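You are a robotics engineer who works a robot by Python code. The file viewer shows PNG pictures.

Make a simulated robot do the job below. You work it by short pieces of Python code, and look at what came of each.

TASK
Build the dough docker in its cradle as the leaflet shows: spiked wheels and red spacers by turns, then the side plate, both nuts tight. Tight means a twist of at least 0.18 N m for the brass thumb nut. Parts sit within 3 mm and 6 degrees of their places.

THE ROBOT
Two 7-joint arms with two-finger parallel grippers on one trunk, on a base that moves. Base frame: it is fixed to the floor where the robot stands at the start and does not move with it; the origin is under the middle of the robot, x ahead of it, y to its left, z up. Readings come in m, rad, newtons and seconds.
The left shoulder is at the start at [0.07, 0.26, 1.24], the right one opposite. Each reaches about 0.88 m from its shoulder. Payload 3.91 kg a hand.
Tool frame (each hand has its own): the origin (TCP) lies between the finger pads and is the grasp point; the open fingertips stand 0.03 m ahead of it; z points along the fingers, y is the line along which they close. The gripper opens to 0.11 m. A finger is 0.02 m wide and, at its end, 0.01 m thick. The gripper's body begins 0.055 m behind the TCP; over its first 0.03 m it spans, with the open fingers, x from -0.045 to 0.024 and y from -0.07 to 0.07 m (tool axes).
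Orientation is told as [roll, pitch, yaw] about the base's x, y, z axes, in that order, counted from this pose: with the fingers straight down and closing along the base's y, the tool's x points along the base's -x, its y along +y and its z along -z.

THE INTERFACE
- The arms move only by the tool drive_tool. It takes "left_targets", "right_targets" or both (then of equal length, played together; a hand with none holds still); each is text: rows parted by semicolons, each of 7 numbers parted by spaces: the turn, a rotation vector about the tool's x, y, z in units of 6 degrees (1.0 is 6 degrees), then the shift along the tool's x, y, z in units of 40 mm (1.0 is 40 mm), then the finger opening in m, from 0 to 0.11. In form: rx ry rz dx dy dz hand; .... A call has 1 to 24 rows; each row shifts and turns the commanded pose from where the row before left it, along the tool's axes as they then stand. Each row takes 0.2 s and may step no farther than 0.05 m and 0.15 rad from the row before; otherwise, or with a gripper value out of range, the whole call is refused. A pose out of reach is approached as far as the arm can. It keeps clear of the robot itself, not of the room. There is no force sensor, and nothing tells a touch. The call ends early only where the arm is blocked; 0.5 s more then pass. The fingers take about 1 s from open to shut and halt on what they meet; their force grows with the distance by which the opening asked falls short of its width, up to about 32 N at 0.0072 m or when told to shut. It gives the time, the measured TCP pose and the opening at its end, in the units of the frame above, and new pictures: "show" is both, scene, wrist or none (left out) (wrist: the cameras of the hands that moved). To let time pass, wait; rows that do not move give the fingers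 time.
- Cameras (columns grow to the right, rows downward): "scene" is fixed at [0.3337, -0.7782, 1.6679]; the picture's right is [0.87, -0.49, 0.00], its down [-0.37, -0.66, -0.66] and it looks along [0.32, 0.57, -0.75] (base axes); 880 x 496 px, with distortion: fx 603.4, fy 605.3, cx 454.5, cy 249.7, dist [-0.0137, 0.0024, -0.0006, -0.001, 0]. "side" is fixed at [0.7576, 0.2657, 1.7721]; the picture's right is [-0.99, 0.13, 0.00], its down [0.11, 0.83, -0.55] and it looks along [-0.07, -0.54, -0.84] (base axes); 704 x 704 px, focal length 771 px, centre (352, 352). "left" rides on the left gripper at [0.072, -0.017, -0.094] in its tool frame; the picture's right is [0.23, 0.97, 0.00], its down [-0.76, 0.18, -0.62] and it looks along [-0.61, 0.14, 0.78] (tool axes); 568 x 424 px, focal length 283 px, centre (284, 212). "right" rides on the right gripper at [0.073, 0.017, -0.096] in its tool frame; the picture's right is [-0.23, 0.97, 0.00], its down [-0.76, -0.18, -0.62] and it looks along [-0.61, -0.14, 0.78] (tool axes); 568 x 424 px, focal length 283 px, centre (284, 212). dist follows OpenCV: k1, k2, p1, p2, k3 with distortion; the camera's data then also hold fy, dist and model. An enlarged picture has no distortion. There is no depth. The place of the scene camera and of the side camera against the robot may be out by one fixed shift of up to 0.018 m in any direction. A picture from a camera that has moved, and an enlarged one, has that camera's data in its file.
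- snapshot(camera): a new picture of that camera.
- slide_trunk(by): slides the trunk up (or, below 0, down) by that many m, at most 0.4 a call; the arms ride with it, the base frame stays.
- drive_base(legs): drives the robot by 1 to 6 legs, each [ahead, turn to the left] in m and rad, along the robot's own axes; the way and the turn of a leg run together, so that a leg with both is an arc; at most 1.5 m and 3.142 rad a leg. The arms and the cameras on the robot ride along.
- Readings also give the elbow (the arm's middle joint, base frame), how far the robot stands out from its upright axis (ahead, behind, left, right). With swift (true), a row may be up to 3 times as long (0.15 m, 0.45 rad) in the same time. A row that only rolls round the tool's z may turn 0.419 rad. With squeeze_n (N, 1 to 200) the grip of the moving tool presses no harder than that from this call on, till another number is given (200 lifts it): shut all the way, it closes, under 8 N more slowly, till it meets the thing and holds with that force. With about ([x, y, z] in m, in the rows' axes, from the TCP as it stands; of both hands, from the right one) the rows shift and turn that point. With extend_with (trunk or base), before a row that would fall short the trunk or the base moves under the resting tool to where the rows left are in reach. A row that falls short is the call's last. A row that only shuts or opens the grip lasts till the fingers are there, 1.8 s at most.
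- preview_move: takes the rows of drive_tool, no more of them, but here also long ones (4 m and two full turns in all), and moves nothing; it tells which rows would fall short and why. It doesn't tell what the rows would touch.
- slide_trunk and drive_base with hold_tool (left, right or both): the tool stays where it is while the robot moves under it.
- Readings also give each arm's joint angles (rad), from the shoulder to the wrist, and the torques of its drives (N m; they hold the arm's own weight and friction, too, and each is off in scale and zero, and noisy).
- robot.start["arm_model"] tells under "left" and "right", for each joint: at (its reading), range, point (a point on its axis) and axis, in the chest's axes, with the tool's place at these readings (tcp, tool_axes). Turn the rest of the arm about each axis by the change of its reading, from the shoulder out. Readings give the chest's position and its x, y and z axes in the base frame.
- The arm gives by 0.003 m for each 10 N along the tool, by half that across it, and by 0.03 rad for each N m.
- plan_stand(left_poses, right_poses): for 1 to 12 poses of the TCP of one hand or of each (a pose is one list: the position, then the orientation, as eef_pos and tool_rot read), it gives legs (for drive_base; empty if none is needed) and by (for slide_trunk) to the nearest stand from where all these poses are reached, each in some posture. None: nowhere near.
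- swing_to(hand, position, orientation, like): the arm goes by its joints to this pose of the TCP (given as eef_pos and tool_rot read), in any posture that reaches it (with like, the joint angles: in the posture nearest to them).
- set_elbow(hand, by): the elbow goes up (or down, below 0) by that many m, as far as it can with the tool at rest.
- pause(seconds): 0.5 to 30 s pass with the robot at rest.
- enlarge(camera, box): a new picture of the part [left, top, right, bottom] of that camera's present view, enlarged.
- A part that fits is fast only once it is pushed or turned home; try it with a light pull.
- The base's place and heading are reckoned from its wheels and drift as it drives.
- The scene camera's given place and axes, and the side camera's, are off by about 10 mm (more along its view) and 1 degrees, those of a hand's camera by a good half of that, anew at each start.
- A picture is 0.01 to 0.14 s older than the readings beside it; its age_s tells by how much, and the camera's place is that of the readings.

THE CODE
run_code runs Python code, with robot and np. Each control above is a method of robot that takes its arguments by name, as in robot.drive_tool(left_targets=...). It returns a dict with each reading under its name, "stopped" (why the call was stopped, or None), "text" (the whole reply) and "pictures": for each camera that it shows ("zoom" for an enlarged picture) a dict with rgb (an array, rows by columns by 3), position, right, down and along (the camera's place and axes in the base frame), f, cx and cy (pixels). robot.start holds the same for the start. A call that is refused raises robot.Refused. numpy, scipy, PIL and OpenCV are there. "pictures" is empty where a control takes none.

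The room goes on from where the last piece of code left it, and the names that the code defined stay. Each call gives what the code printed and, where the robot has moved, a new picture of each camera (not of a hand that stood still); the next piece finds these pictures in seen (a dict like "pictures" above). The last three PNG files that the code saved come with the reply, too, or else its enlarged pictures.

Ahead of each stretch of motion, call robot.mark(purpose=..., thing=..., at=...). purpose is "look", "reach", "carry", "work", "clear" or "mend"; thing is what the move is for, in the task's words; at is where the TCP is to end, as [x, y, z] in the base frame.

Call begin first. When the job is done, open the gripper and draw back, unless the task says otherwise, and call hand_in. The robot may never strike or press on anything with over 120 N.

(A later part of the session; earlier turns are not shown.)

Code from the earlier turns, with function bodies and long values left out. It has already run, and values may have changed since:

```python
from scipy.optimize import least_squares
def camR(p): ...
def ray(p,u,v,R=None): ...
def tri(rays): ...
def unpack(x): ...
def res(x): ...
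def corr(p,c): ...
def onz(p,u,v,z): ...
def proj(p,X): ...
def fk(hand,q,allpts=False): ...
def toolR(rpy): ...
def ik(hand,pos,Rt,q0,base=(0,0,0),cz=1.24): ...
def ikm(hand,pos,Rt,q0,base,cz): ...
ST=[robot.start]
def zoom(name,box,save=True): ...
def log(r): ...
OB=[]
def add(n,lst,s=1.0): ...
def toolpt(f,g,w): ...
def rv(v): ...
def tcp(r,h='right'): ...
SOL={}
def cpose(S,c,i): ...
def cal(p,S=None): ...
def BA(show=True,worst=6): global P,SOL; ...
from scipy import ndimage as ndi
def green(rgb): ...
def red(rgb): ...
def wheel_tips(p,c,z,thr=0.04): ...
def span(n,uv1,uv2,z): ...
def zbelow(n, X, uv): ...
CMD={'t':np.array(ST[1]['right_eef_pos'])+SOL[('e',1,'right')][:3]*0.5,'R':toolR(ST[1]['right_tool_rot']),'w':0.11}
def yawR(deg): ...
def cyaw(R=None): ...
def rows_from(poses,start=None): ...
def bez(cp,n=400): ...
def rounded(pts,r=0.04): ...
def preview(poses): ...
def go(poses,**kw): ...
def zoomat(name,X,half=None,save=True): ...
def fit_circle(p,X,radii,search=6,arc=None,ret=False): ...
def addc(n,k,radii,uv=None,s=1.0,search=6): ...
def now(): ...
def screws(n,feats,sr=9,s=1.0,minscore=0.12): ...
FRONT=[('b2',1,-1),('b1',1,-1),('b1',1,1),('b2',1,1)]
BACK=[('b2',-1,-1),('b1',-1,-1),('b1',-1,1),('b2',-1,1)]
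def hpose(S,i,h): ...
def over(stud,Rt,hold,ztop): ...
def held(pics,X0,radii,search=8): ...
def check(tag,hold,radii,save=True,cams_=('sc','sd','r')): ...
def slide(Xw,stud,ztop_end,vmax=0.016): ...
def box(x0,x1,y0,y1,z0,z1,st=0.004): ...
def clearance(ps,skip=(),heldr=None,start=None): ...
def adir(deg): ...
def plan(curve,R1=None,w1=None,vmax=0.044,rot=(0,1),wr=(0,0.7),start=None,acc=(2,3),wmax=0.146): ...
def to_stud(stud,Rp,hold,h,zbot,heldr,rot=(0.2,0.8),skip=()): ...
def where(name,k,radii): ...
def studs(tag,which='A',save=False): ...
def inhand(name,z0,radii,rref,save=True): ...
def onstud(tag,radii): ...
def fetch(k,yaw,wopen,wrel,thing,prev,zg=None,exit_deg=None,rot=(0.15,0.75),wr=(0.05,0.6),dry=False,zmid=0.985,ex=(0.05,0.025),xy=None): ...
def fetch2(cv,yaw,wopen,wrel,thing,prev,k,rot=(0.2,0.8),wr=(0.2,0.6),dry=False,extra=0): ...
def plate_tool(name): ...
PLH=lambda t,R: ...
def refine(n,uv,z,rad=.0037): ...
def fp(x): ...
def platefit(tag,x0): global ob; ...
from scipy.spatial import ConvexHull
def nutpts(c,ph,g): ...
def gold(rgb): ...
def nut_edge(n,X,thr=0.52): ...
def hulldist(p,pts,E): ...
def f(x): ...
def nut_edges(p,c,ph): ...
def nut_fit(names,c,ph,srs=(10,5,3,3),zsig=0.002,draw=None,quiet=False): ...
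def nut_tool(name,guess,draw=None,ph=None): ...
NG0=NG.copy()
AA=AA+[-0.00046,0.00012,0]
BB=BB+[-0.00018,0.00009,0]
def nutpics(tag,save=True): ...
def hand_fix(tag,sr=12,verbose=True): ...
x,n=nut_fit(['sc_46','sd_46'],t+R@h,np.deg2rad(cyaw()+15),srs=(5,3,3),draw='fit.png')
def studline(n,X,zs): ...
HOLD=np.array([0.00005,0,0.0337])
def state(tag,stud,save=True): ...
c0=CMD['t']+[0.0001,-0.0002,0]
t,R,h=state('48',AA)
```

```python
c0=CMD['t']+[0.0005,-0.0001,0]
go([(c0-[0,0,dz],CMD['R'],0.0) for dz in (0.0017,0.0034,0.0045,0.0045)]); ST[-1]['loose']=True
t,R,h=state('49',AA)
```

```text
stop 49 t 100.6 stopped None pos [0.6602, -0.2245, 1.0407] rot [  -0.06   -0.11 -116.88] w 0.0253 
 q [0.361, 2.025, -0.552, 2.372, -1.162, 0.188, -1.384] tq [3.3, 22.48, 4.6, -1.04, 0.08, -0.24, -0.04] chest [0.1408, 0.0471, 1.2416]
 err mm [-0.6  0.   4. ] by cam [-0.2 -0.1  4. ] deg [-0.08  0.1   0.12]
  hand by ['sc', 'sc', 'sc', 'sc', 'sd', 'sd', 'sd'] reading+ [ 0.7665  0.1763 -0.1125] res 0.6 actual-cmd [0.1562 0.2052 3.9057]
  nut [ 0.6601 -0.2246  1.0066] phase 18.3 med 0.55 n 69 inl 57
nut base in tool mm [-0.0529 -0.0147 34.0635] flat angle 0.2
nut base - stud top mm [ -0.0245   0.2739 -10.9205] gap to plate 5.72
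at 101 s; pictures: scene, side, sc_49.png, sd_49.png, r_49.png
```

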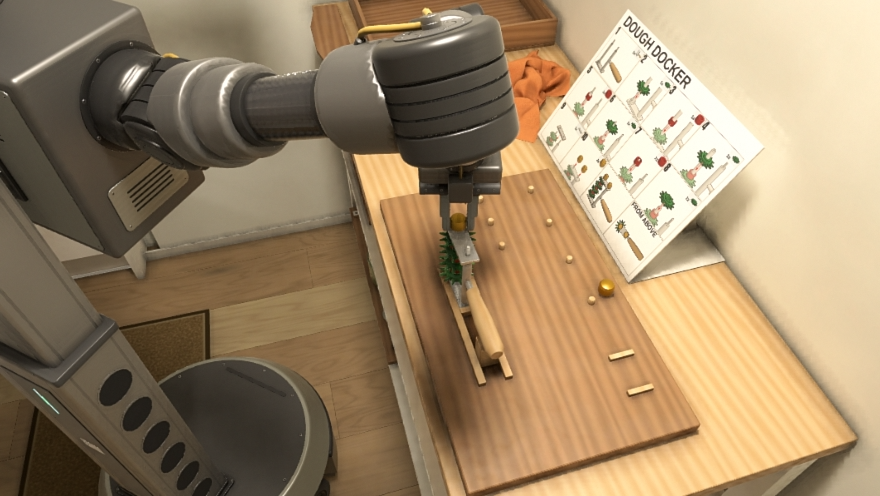

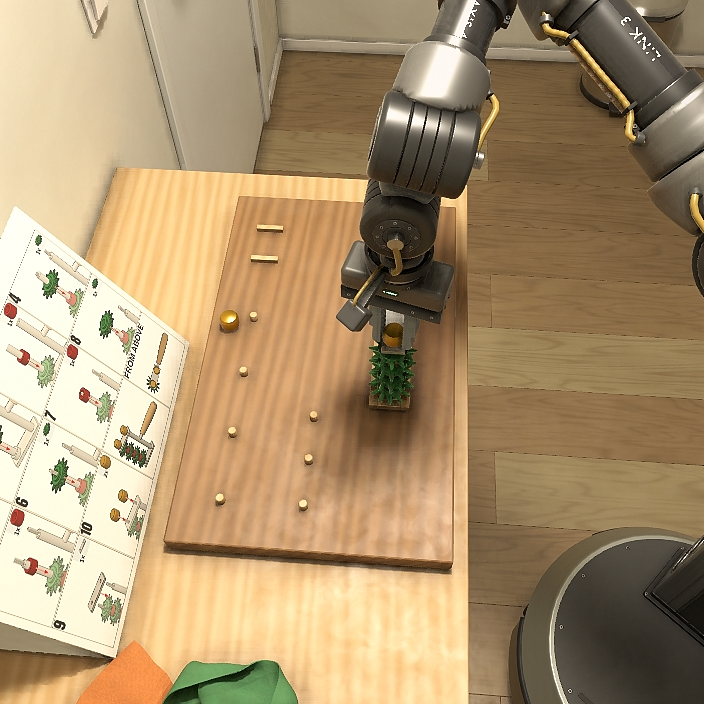

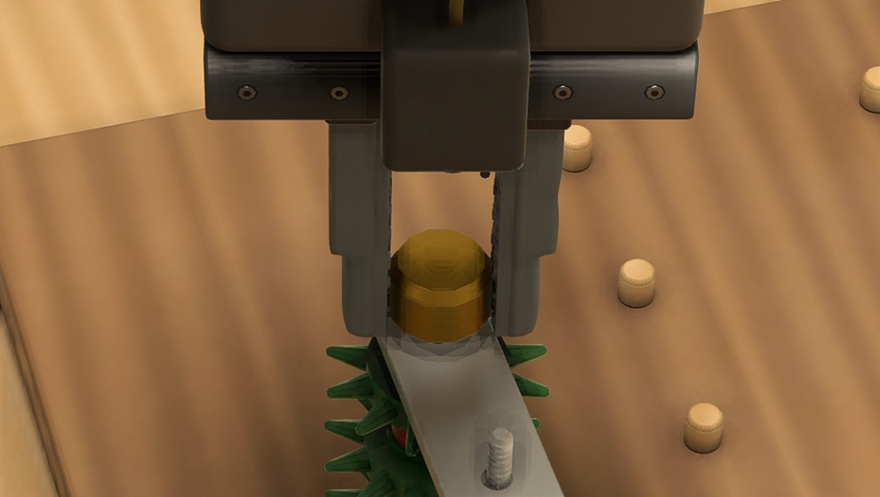

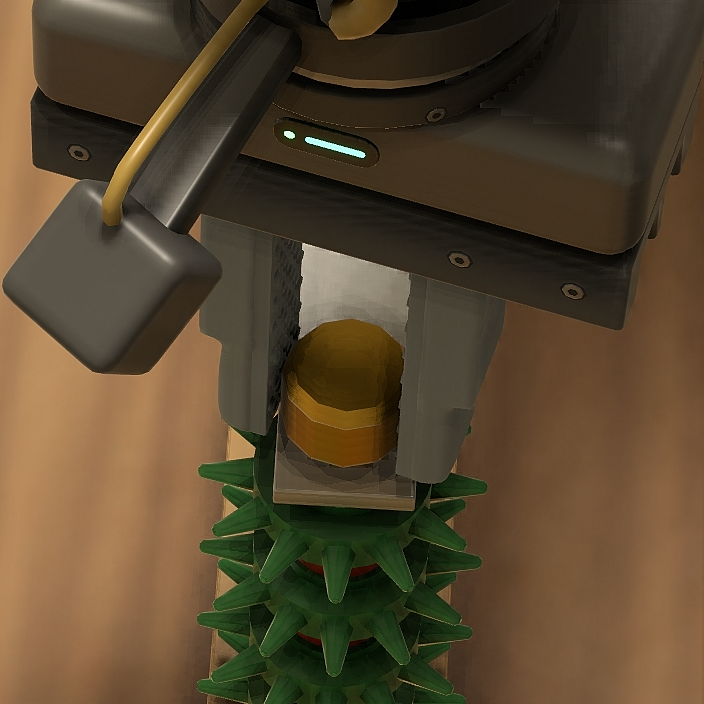

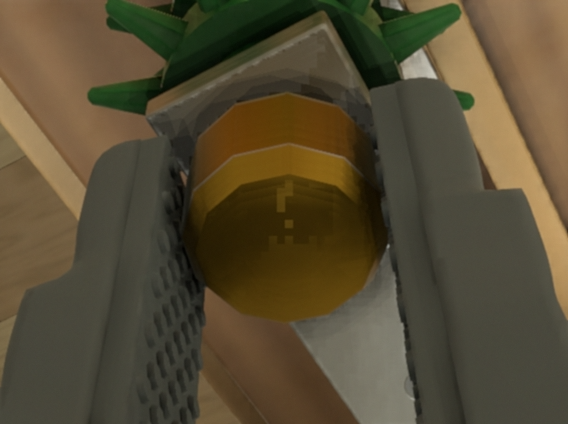

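```python
def roll(deg,w=None,step=22.,dz=0):
    """pure rolls about the tool's axis; deg<0 is clockwise from above"""
    n=int(np.ceil(abs(deg)/step))+1; v=np.ones(n); v[0]=.6; v[-1]=.4; a=np.cumsum(v)/v.sum()
    w=CMD['w'] if w is None else w
    return [(CMD['t']+[0,0,dz*f],CMD['R']@rv([0,0,-np.deg2rad(deg*f)]),w) for f in a]
robot.mark(purpose='work',thing='brass thumb nut',at=[float(v) for v in CMD['t']])
go(roll(-240)); ST[-1]['loose']=True
t,R,h=state('50',AA)
```

```text
stop 50 t 103.4 stopped None pos [0.661, -0.2252, 1.0399] rot [-0.11  0.06  2.81] w 0.0253 
 q [0.297, 2.079, -0.555, 2.374, -1.077, 0.187, 2.806] tq [2.84, 22.65, 4.46, -1.25, 0.01, -0.13, -0.01] chest [0.1419, 0.0468, 1.2396]
 err mm [ 0.2 -0.7  3.2] by cam [-0.4  1.8  2.6] deg [-0.12  0.05 -0.19]
  hand by ['sc', 'sc'] reading+ [-0.5049  0.5924  0.2529] res 0.3 actual-cmd [-0.3152 -0.0787  3.4711]
  nut [ 0.661  -0.2252  1.006 ] phase 18.2 med 0.52 n 60 inl 52
nut base in tool mm [ 0.0055  0.0375 33.8822] flat angle 0.3
nut base - stud top mm [ -0.4355   0.0437 -11.174 ] gap to plate 5.47
at 103 s; pictures: scene, right, side, sc_50.png, sd_50.png, r_50.png
```

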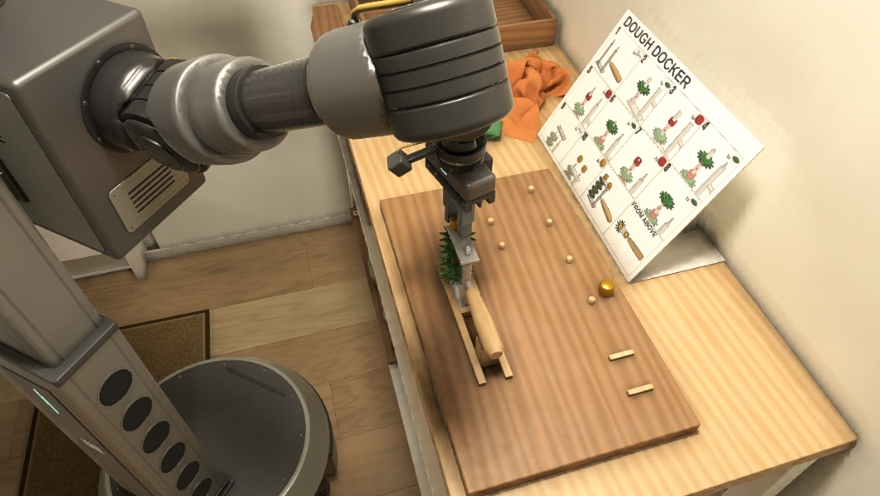

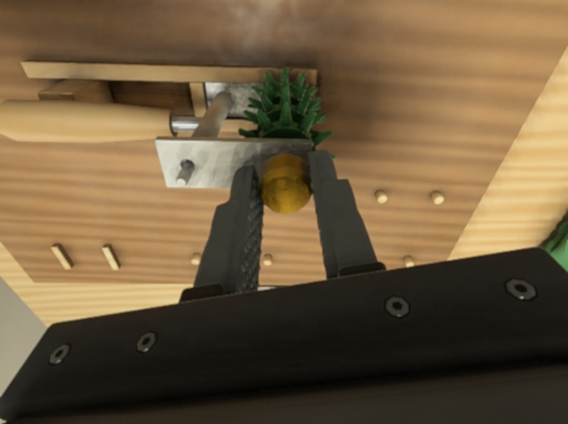

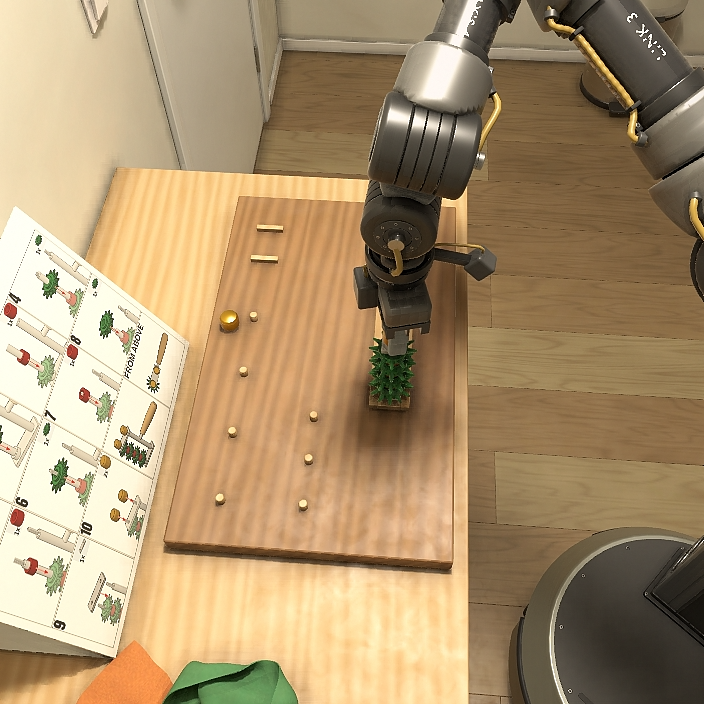

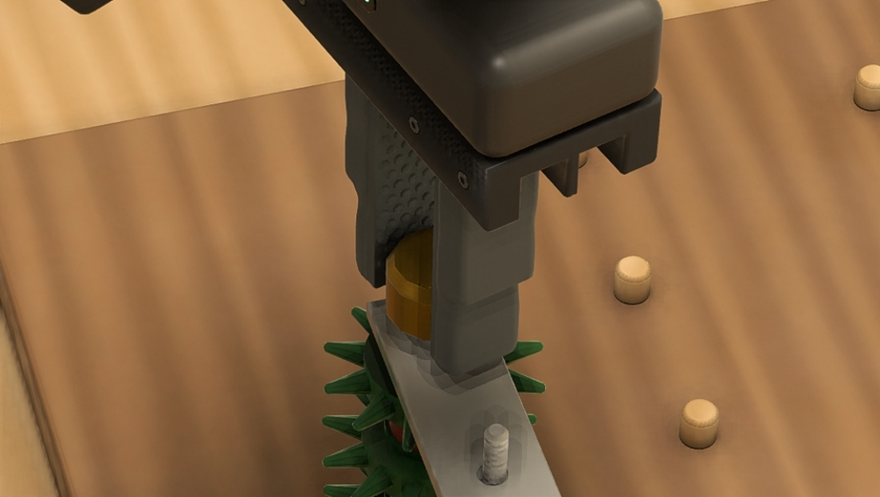

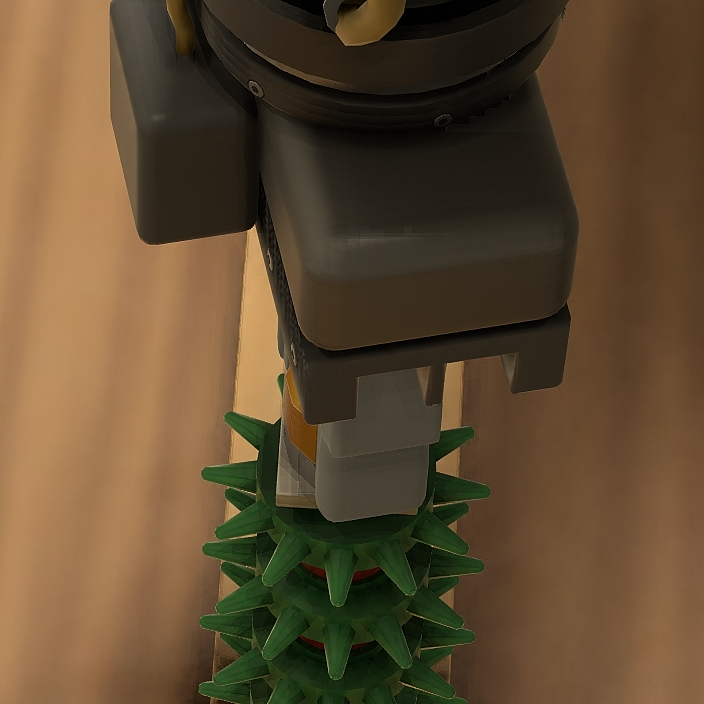

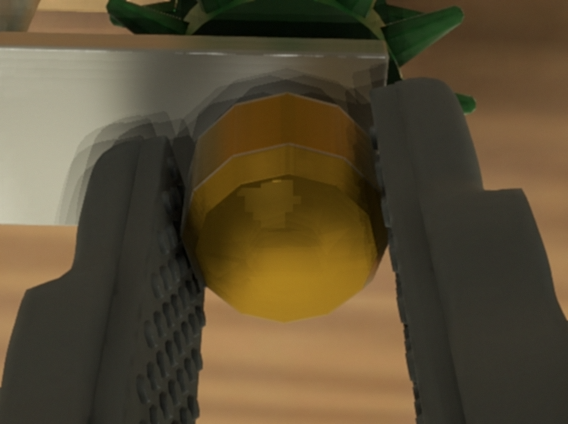

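```python
def rewind(deg,dz=0.0,wo=0.034):
    t1=CMD['t']+[0,0,dz]; ps=[(CMD['t'],CMD['R'],wo)]
    if abs(dz)>1e-5:
        R1=CMD['R']@rv([0,0,-np.deg2rad(8)]); ps.append((t1,R1,wo)); rest=deg-8
    else: R1=CMD['R']; rest=deg
    n=int(np.ceil(rest/23.5))+1; v=np.ones(n); v[0]=.7; v[-1]=.35; a=np.cumsum(v)/v.sum()
    ps+=[(t1,R1@rv([0,0,-np.deg2rad(rest*f)]),wo) for f in a]
    return ps
ps=rewind(330,0.0012); preview(ps)
```

```text
17 rows: every row is in reach
at 103 s; pictures: scene, side
```

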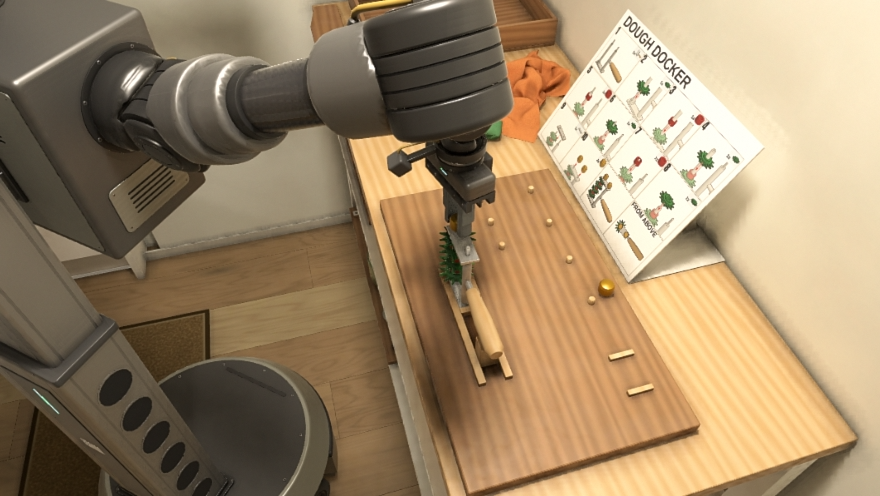

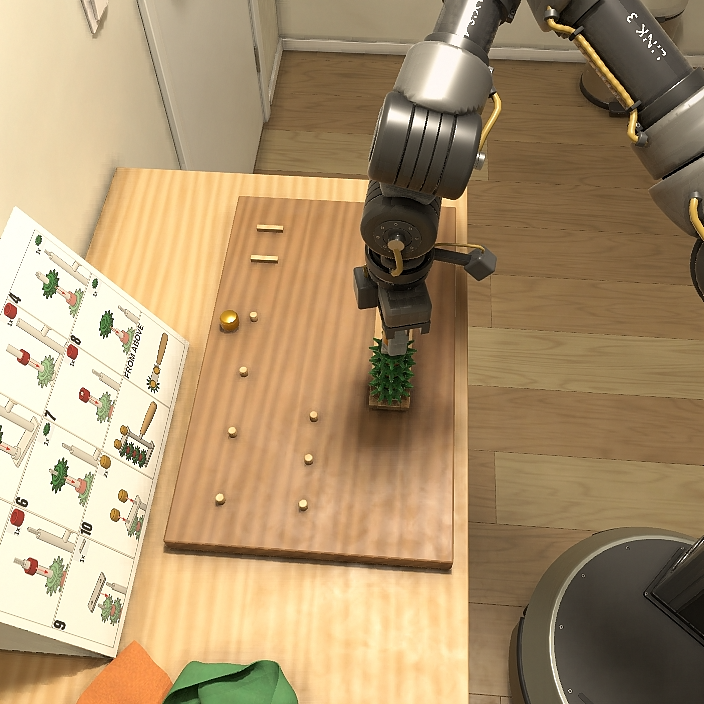

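```python
go(ps); ST[-1]['loose']=True
t,R,h=state('51',AA)
```

```text
stop 51 t 107.7 stopped None pos [0.6601, -0.2233, 1.0409] rot [  0.11  -0.06 -26.87] w 0.0343 
 q [0.396, 2.007, -0.548, 2.374, -1.201, 0.195, -2.951] tq [2.49, 24.27, 5.07, -1.53, 0.01, 0.0, -0.16] chest [0.1421, 0.0466, 1.2396]
 err mm [-0.7  1.2  3. ] by cam [-0.4  0.7  2.6] deg [ 0.08 -0.1   0.13]
  hand by [] reading+ [0. 0. 0.] res None actual-cmd [-0.7103  1.2289  3.0183]
  nut [ 0.6594 -0.2235  1.0064] phase 18.0 med 0.54 n 72 inl 56
nut base in tool mm [ 0.5482 -0.5701 34.4847] flat angle -0.1
nut base - stud top mm [ -1.4775   1.1687 -11.031 ] gap to plate 5.61
at 108 s; pictures: scene, right, side, sc_51.png, sd_51.png, r_51.png
```

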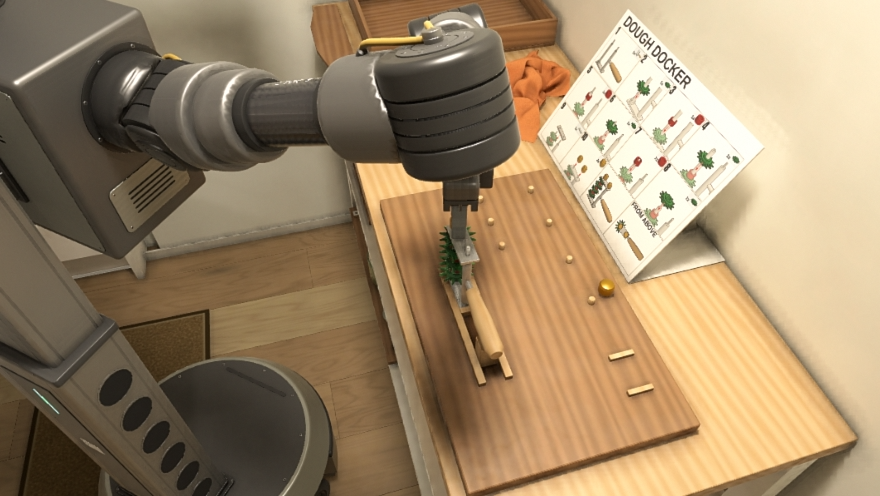

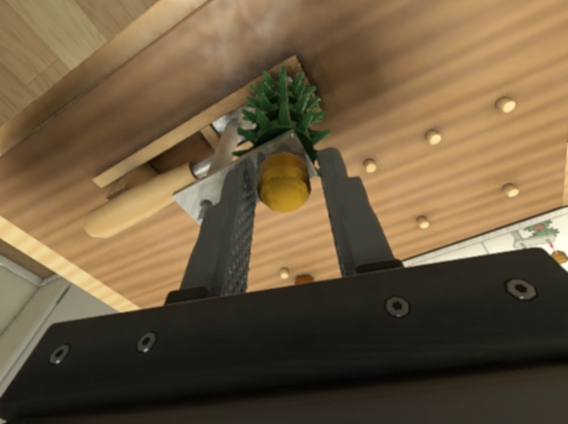

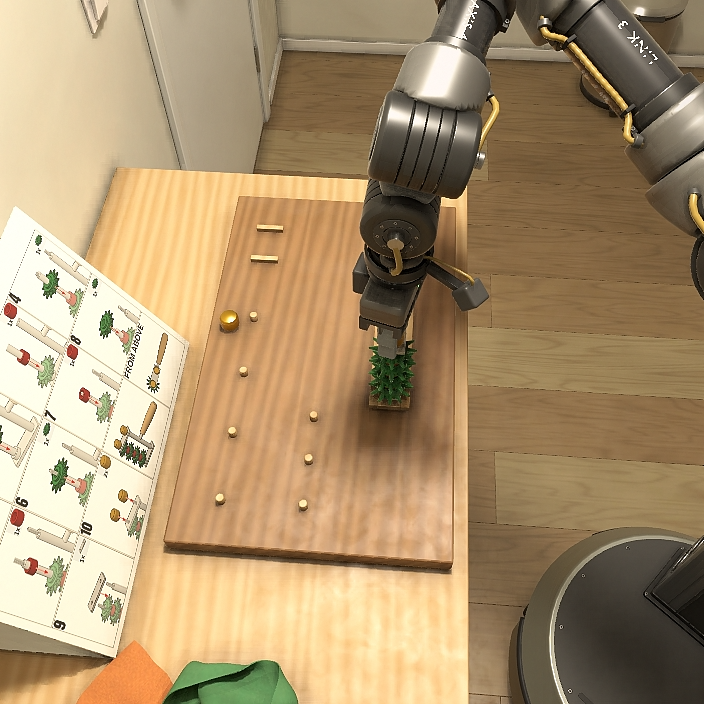

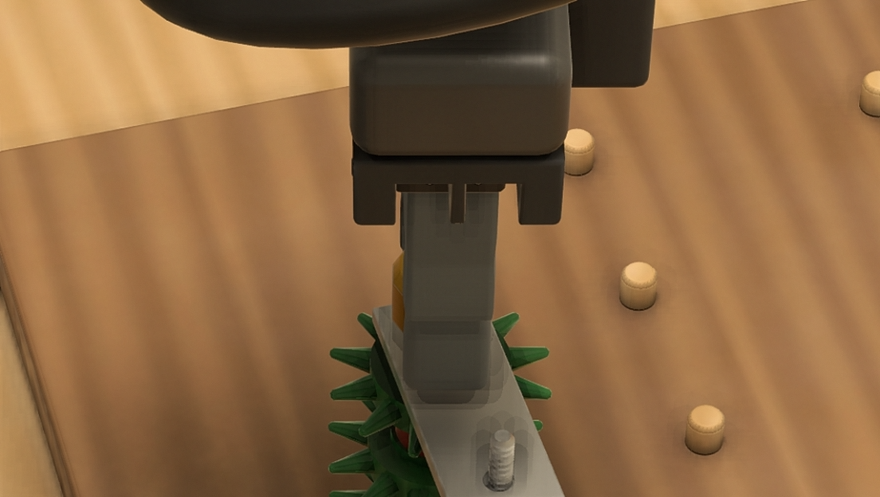

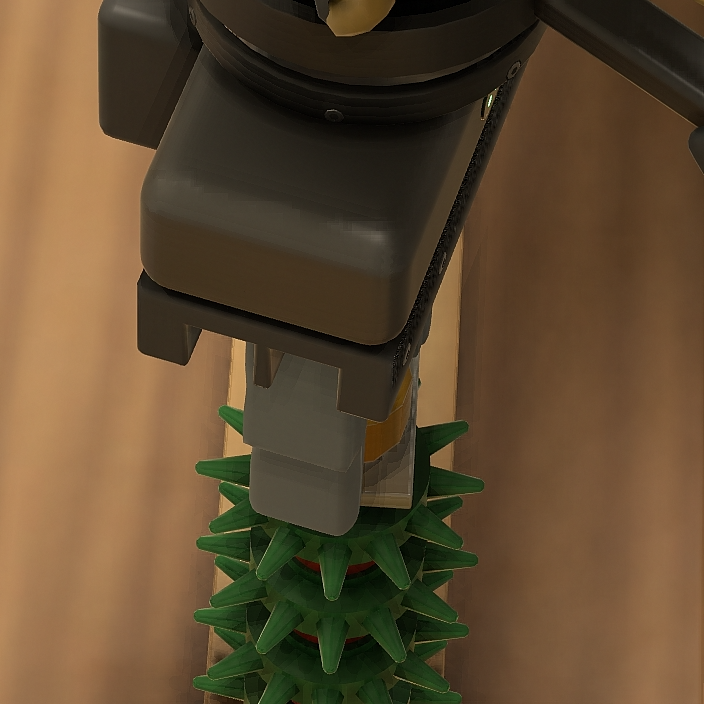

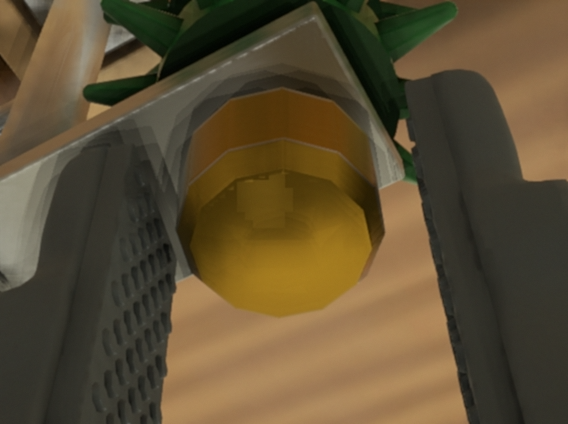

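```python
def stroke(deg,feed,centre=(0,0,0),step=22.5):
    t1=CMD['t']+CMD['R']@np.array(centre); ps=[]
    if np.abs(centre).max()>1e-5: ps.append((t1,CMD['R'],CMD['w']))
    ps.append((t1,CMD['R'],0.0))
    t2=t1-[0,0,feed]; R1=CMD['R']@rv([0,0,np.deg2rad(8)]); ps.append((t2,R1,0.0)); rest=deg-8
    n=int(np.ceil(rest/step))+1; v=np.ones(n); v[0]=.7; v[-1]=.35; a=np.cumsum(v)/v.sum()
    return ps+[(t2,R1@rv([0,0,np.deg2rad(rest*f)]),0.0) for f in a]
go(stroke(333,0.0012,(0.0004,-0.0004,0.0005))); ST[-1]['loose']=True
t,R,h=state('52',AA)
```

```text
stop 52 t 112.6 stopped None pos [0.6604, -0.2254, 1.039] rot [-0.11 -0.23 -0.06] w 0.025 
 q [0.312, 2.07, -0.567, 2.379, -1.082, 0.175, 2.857] tq [2.57, 23.18, 3.5, -0.52, -0.13, 0.08, 0.0] chest [0.1407, 0.0474, 1.2415]
 err mm [ 0.1 -0.7  2.8] by cam [-1.  -0.4  0.5] deg [-0.11 -0.23 -0.06]
  hand by ['sc', 'sc'] reading+ [-0.322   0.3455  0.1533] res 0.0 actual-cmd [-0.1944 -0.3508  2.9716]
  nut [ 0.6597 -0.2254  1.0055] phase 15.4 med 0.5 n 58 inl 50
nut base in tool mm [ 0.8042  0.0688 33.4618] flat angle 0.5
nut base - stud top mm [ -1.4851  -0.3685 -11.7562] gap to plate 4.89
at 113 s; pictures: scene, right, side, sc_52.png, sd_52.png, r_52.png
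```

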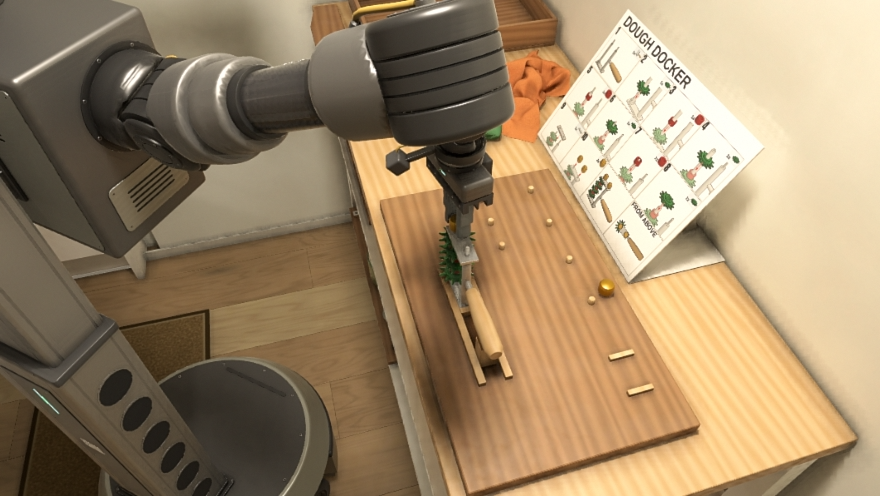

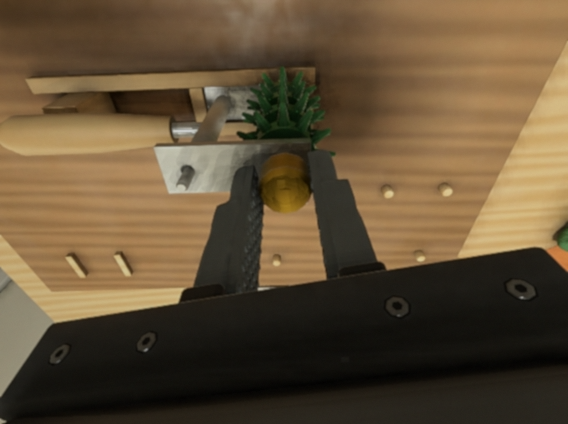

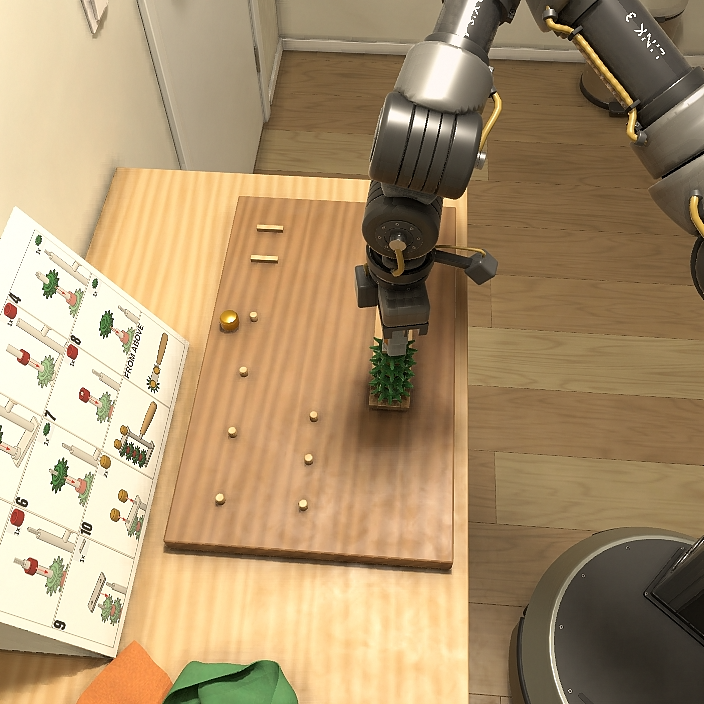

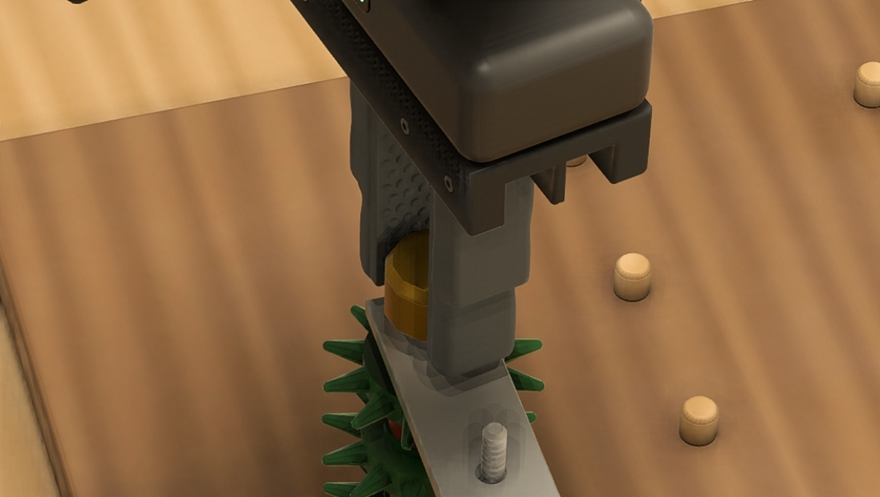

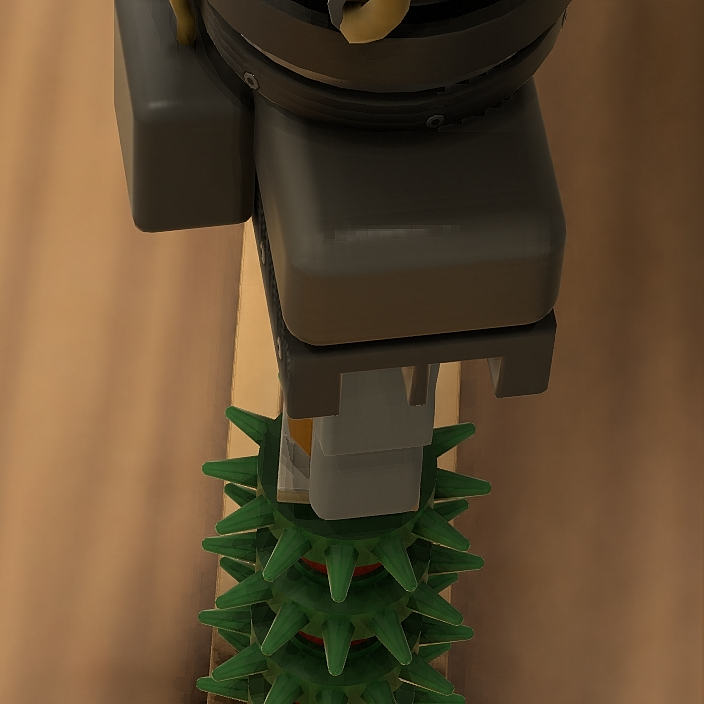

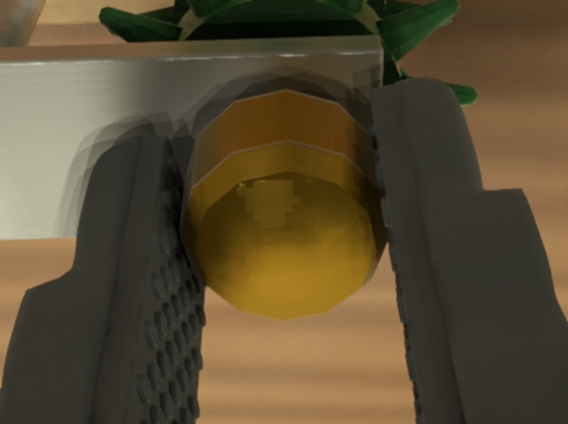

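```python
import io,contextlib
def quiet(f,*a,**k):
    with contextlib.redirect_stdout(io.StringIO()): return f(*a,**k)
def torque7(n=25):
    v=[robot.snapshot(camera='right').get('right_joint torques') for i in range(n)]
    if v[0] is None: return None
    v=np.array(v)[:,6]; return v.mean().round(3),v.std().round(3)
print('t7',torque7(10))
def look_nut():
    tag=str(len(ST)-1); t,R=now(); zoomat('r_'+tag,t+R@HOLD+[0,0,0.012],75,False); return nut_tool('r_'+tag,HOLD)
def cycle(deg=330,feed=0.0009,back=330,dz=0.0):
    quiet(go,rewind(back,dz)); ST[-1]['loose']=True
    h=look_nut(); cen=np.clip([(h[0]-0.0001)*0.6,h[1]*0.6,(h[2]-0.0338)*0.5],-0.0008,0.0008); cen[np.abs(cen)<0.0002]=0
    r=quiet(go,stroke(deg,feed,cen)); ST[-1]['loose']=True
    print('stop',len(ST)-1,'t',r['time_s'],'z',r['right_eef_pos'][2],'cmd z',CMD['t'][2].round(4),'yaw err',round((cyaw(tcp(r)[1])-cyaw()+180)%360-180,2),'w',r['right_grip_width'],'q7',r['right_joint angles'][6],'tq7',r['right_joint torques'][6])
cycle(); look_nut(); cycle()
t,R,h=state(str(len(ST)-1),AA)
```

```text
t7 None
  nut [ 0.6598 -0.2251  1.0048] phase 15.0 med 0.64 n 73 inl 47
nut base in tool mm [-0.0384  0.0412 33.3657] flat angle -0.5
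stop 54 t 122.0 z 1.0371 cmd z 1.0355 yaw err -0.06 w 0.0249 q7 2.857 tq7 -0.08
  nut [ 0.6598 -0.2244  1.0047] phase 15.0 med 0.6 n 63 inl 47
nut base in tool mm [ 0.9819  0.026  32.3812] flat angle 0.0
  nut [ 0.6605 -0.2237  1.0042] phase 14.0 med 0.64 n 76 inl 54
nut base in tool mm [-0.5614  0.0933 33.8091] flat angle -1.2
stop 56 t 131.1 z 1.0375 cmd z 1.0346 yaw err -0.11 w 0.0254 q7 2.859 tq7 -0.1
  hand by ['sc', 'sc'] reading+ [-1.4048 -0.0515 -0.5677] res 0.1 actual-cmd [-0.2208  0.1506  2.3335]
  nut [ 0.6616 -0.2246  1.0045] phase 15.1 med 0.6 n 64 inl 55
nut base in tool mm [ 0.2256 -0.0143 33.0262] flat angle 0.2
nut base - stud top mm [ -0.7231  -0.0158 -13.5385] gap to plate 3.11
at 131 s; pictures: scene, side, sc_56.png, sd_56.png, r_56.png
```

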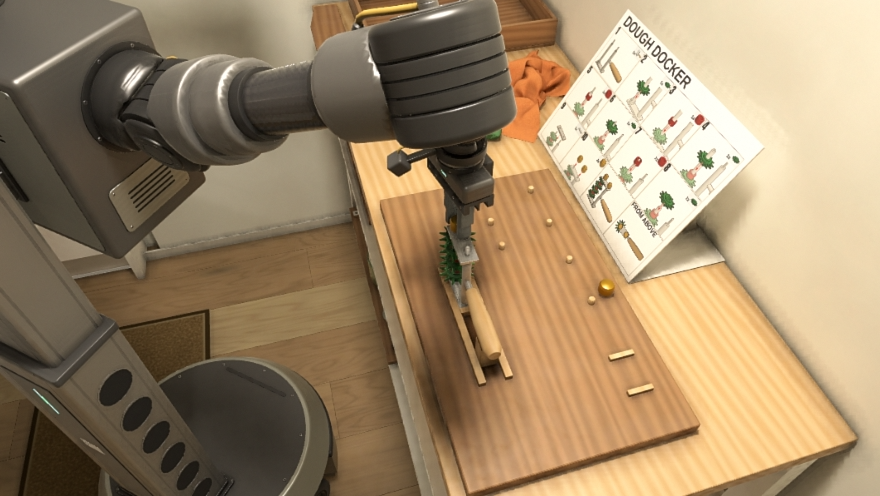

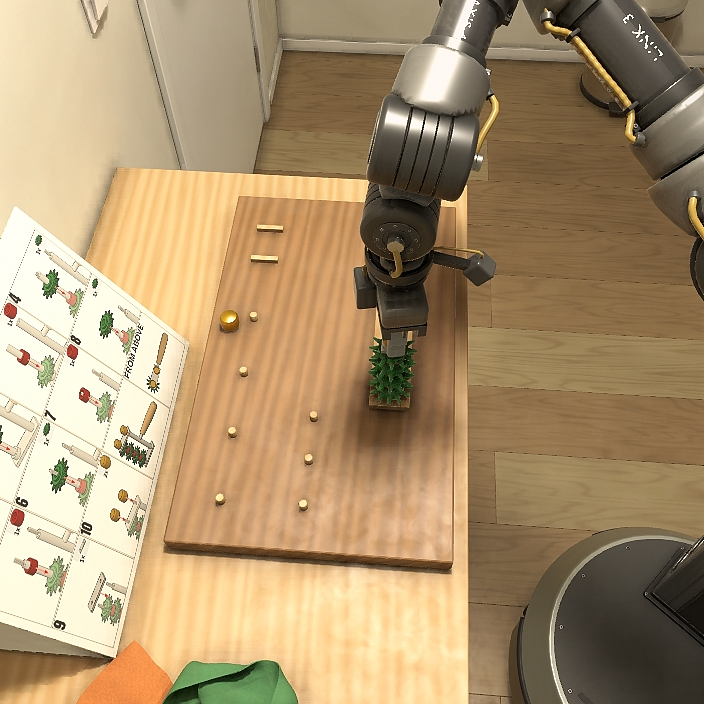

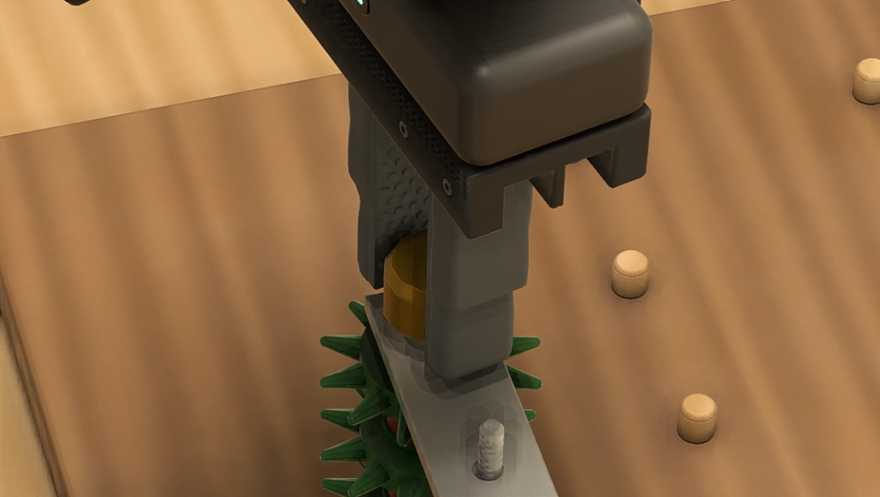

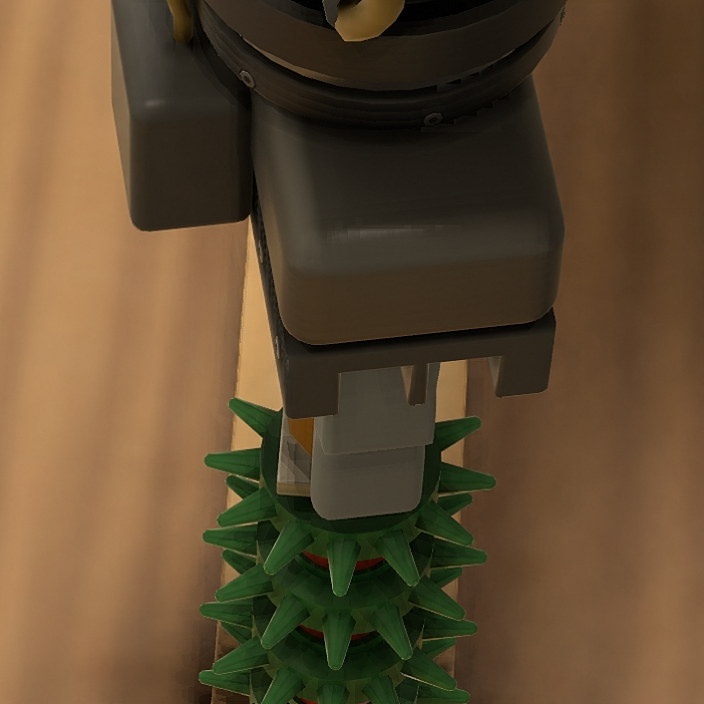

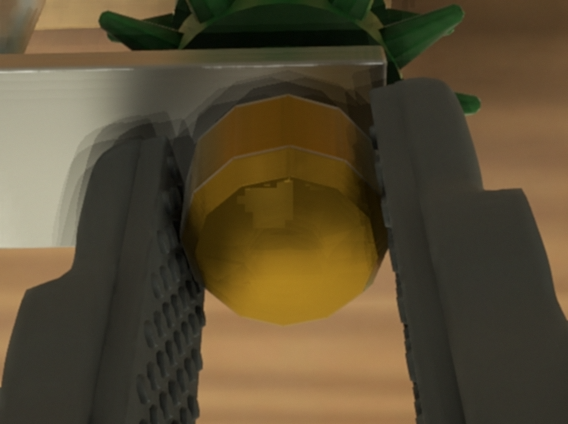

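```python
cycle(feed=0.0009,dz=0.0003); look_nut(); cycle(feed=0.0009)
t,R,h=state(str(len(ST)-1),AA)
```

```text
nut [ 0.6606 -0.224   1.0029] phase 14.8 med 0.65 n 77 inl 57
nut base in tool mm [ 0.0848  0.2307 34.3588] flat angle -0.4
stop 58 t 140.4 z 1.035 cmd z 1.0337 yaw err 0.11 w 0.0259 q7 2.852 tq7 -0.07
  nut [ 0.6614 -0.2244  1.0015] phase 1.8 med 0.67 n 68 inl 53
nut base in tool mm [-1.0937  0.002  33.5354] flat angle -13.4
  nut [ 0.6606 -0.2241  1.0018] phase 1.2 med 0.5 n 79 inl 54
nut base in tool mm [-0.3876  0.3501 33.2358] flat angle -14.0
stop 60 t 149.7 z 1.0349 cmd z 1.0331 yaw err -0.0 w 0.0257 q7 2.854 tq7 0.02
  hand by ['sc', 'sc'] reading+ [-0.0633  0.1203  0.0788] res 0.0 actual-cmd [-0.3377  0.4868  1.8771]
  nut [ 0.6617 -0.2245  1.0023] phase 29.6 med 0.58 n 66 inl 48
nut base in tool mm [-1.2096  0.0037 32.568 ] flat angle 14.6
nut base - stud top mm [  0.7908   0.3074 -15.0396] gap to plate 1.61
at 150 s; pictures: scene, side, sc_60.png, sd_60.png, r_60.png
```

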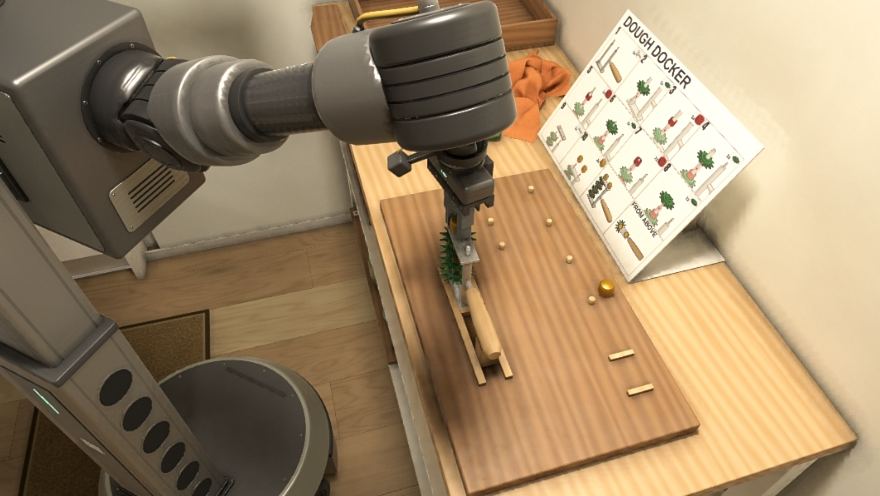

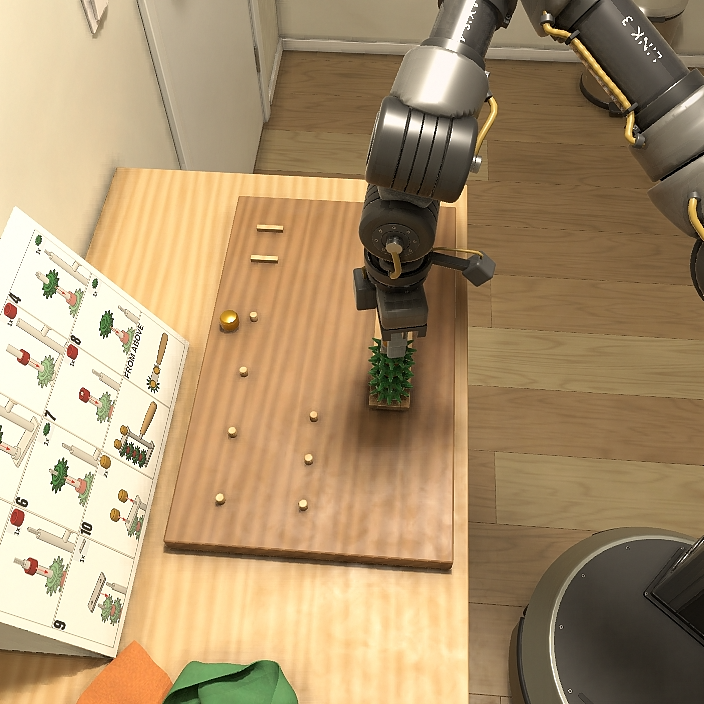

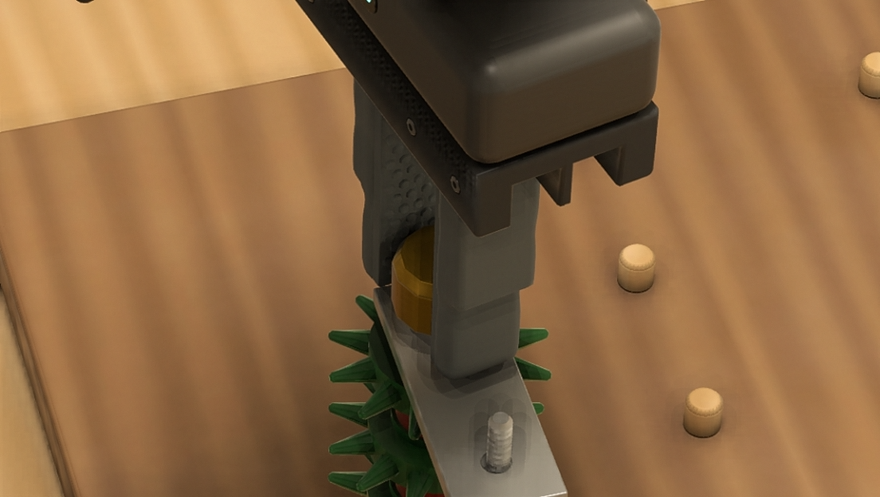

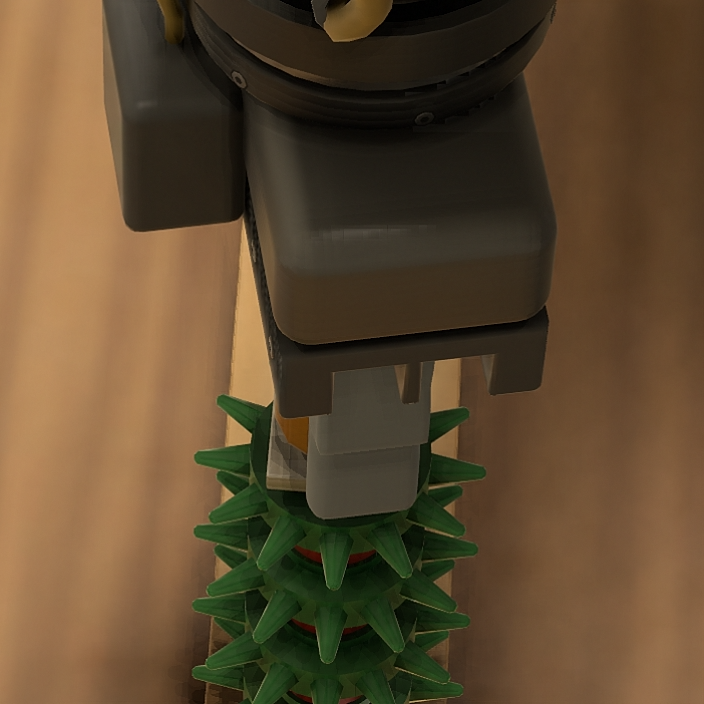

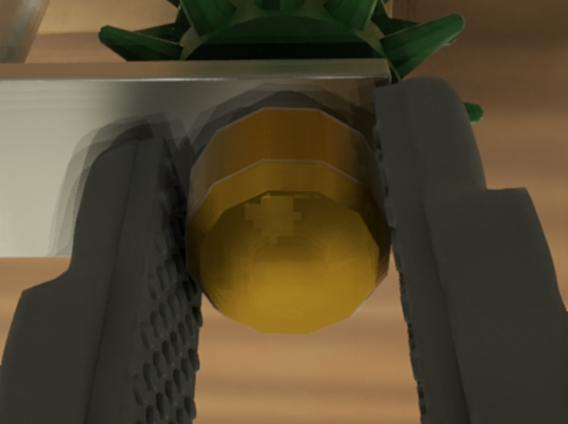

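```python
def nut_z(n,stud_other,off,z0,ph,show=False):
    """nut's base height from one fixed picture; its axis is found from the other stud"""
    p=cal(n); X=fit_circle(p,stud_other,[.00205],6)[0]; c=X+off; img=ndi.gaussian_filter(np.log(p['rgb'].astype(float)+20),(0.8,0.8,0)); G=ndi.gaussian_filter(gold(p['rgb']),0.8)
    # lowest gold pixel and highest gold pixel in a few columns on the nut's visible side
    best=[]
    for z in np.arange(z0-0.004,z0+0.004,0.0001):
        V=nutpts([c[0],c[1],z],ph,NG0); uv=proj(p,V); hl=ConvexHull(uv); pts=[];nn=[]
        for (a,b),eq in zip(hl.simplices,hl.equations):
            if abs(eq[1])>0.5:
                for f_ in np.linspace(.15,.85,5): pts.append(uv[a]+(uv[b]-uv[a])*f_); nn.append(eq[:2])
        pts=np.array(pts);nn=np.array(nn); sm=lambda q:ndi.map_coordinates(G,[q[:,1],q[:,0]],order=1,mode='nearest')
        best.append((np.maximum(sm(pts-nn*1.2)-sm(pts+nn*1.2),0).sum(),z))
    sc_,z=max(best); return round((z-1.0008)*1000,2),round(sc_,2),np.round((X-stud_other)*1000,2)
offAB=(AA-BB)
for n,ph,z0 in(('sc_49',18,1.0065),('sc_50',18,1.006),('sc_52',15,1.005),('sc_56',15,1.003),('sc_60',0,1.002)): print(n,nut_z(n,BB,offAB,z0,np.deg2rad(ph)))
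quiet(go,rewind(315,0.0003)); ST[-1]['loose']=True
h=look_nut()
```

```text
sc_49 (np.float64(6.3), np.float64(11.05), array([0.05, 0.21, 0.  ]))
sc_50 (np.float64(6.7), np.float64(6.05), array([-0.67, -0.4 ,  0.  ]))
sc_52 (np.float64(5.0), np.float64(5.7), array([-0.83,  0.1 ,  0.  ]))
sc_56 (np.float64(3.3), np.float64(3.73), array([-0.74,  0.31,  0.  ]))
sc_60 (np.float64(2.5), np.float64(2.57), array([0.07, 0.37, 0.  ]))
  nut [ 0.6613 -0.2244  1.0023] phase 29.9 med 0.52 n 77 inl 53
nut base in tool mm [ 0.0106  0.6008 33.0416] flat angle -0.1
at 154 s; pictures: scene, right, side, 299_zoom.png
```

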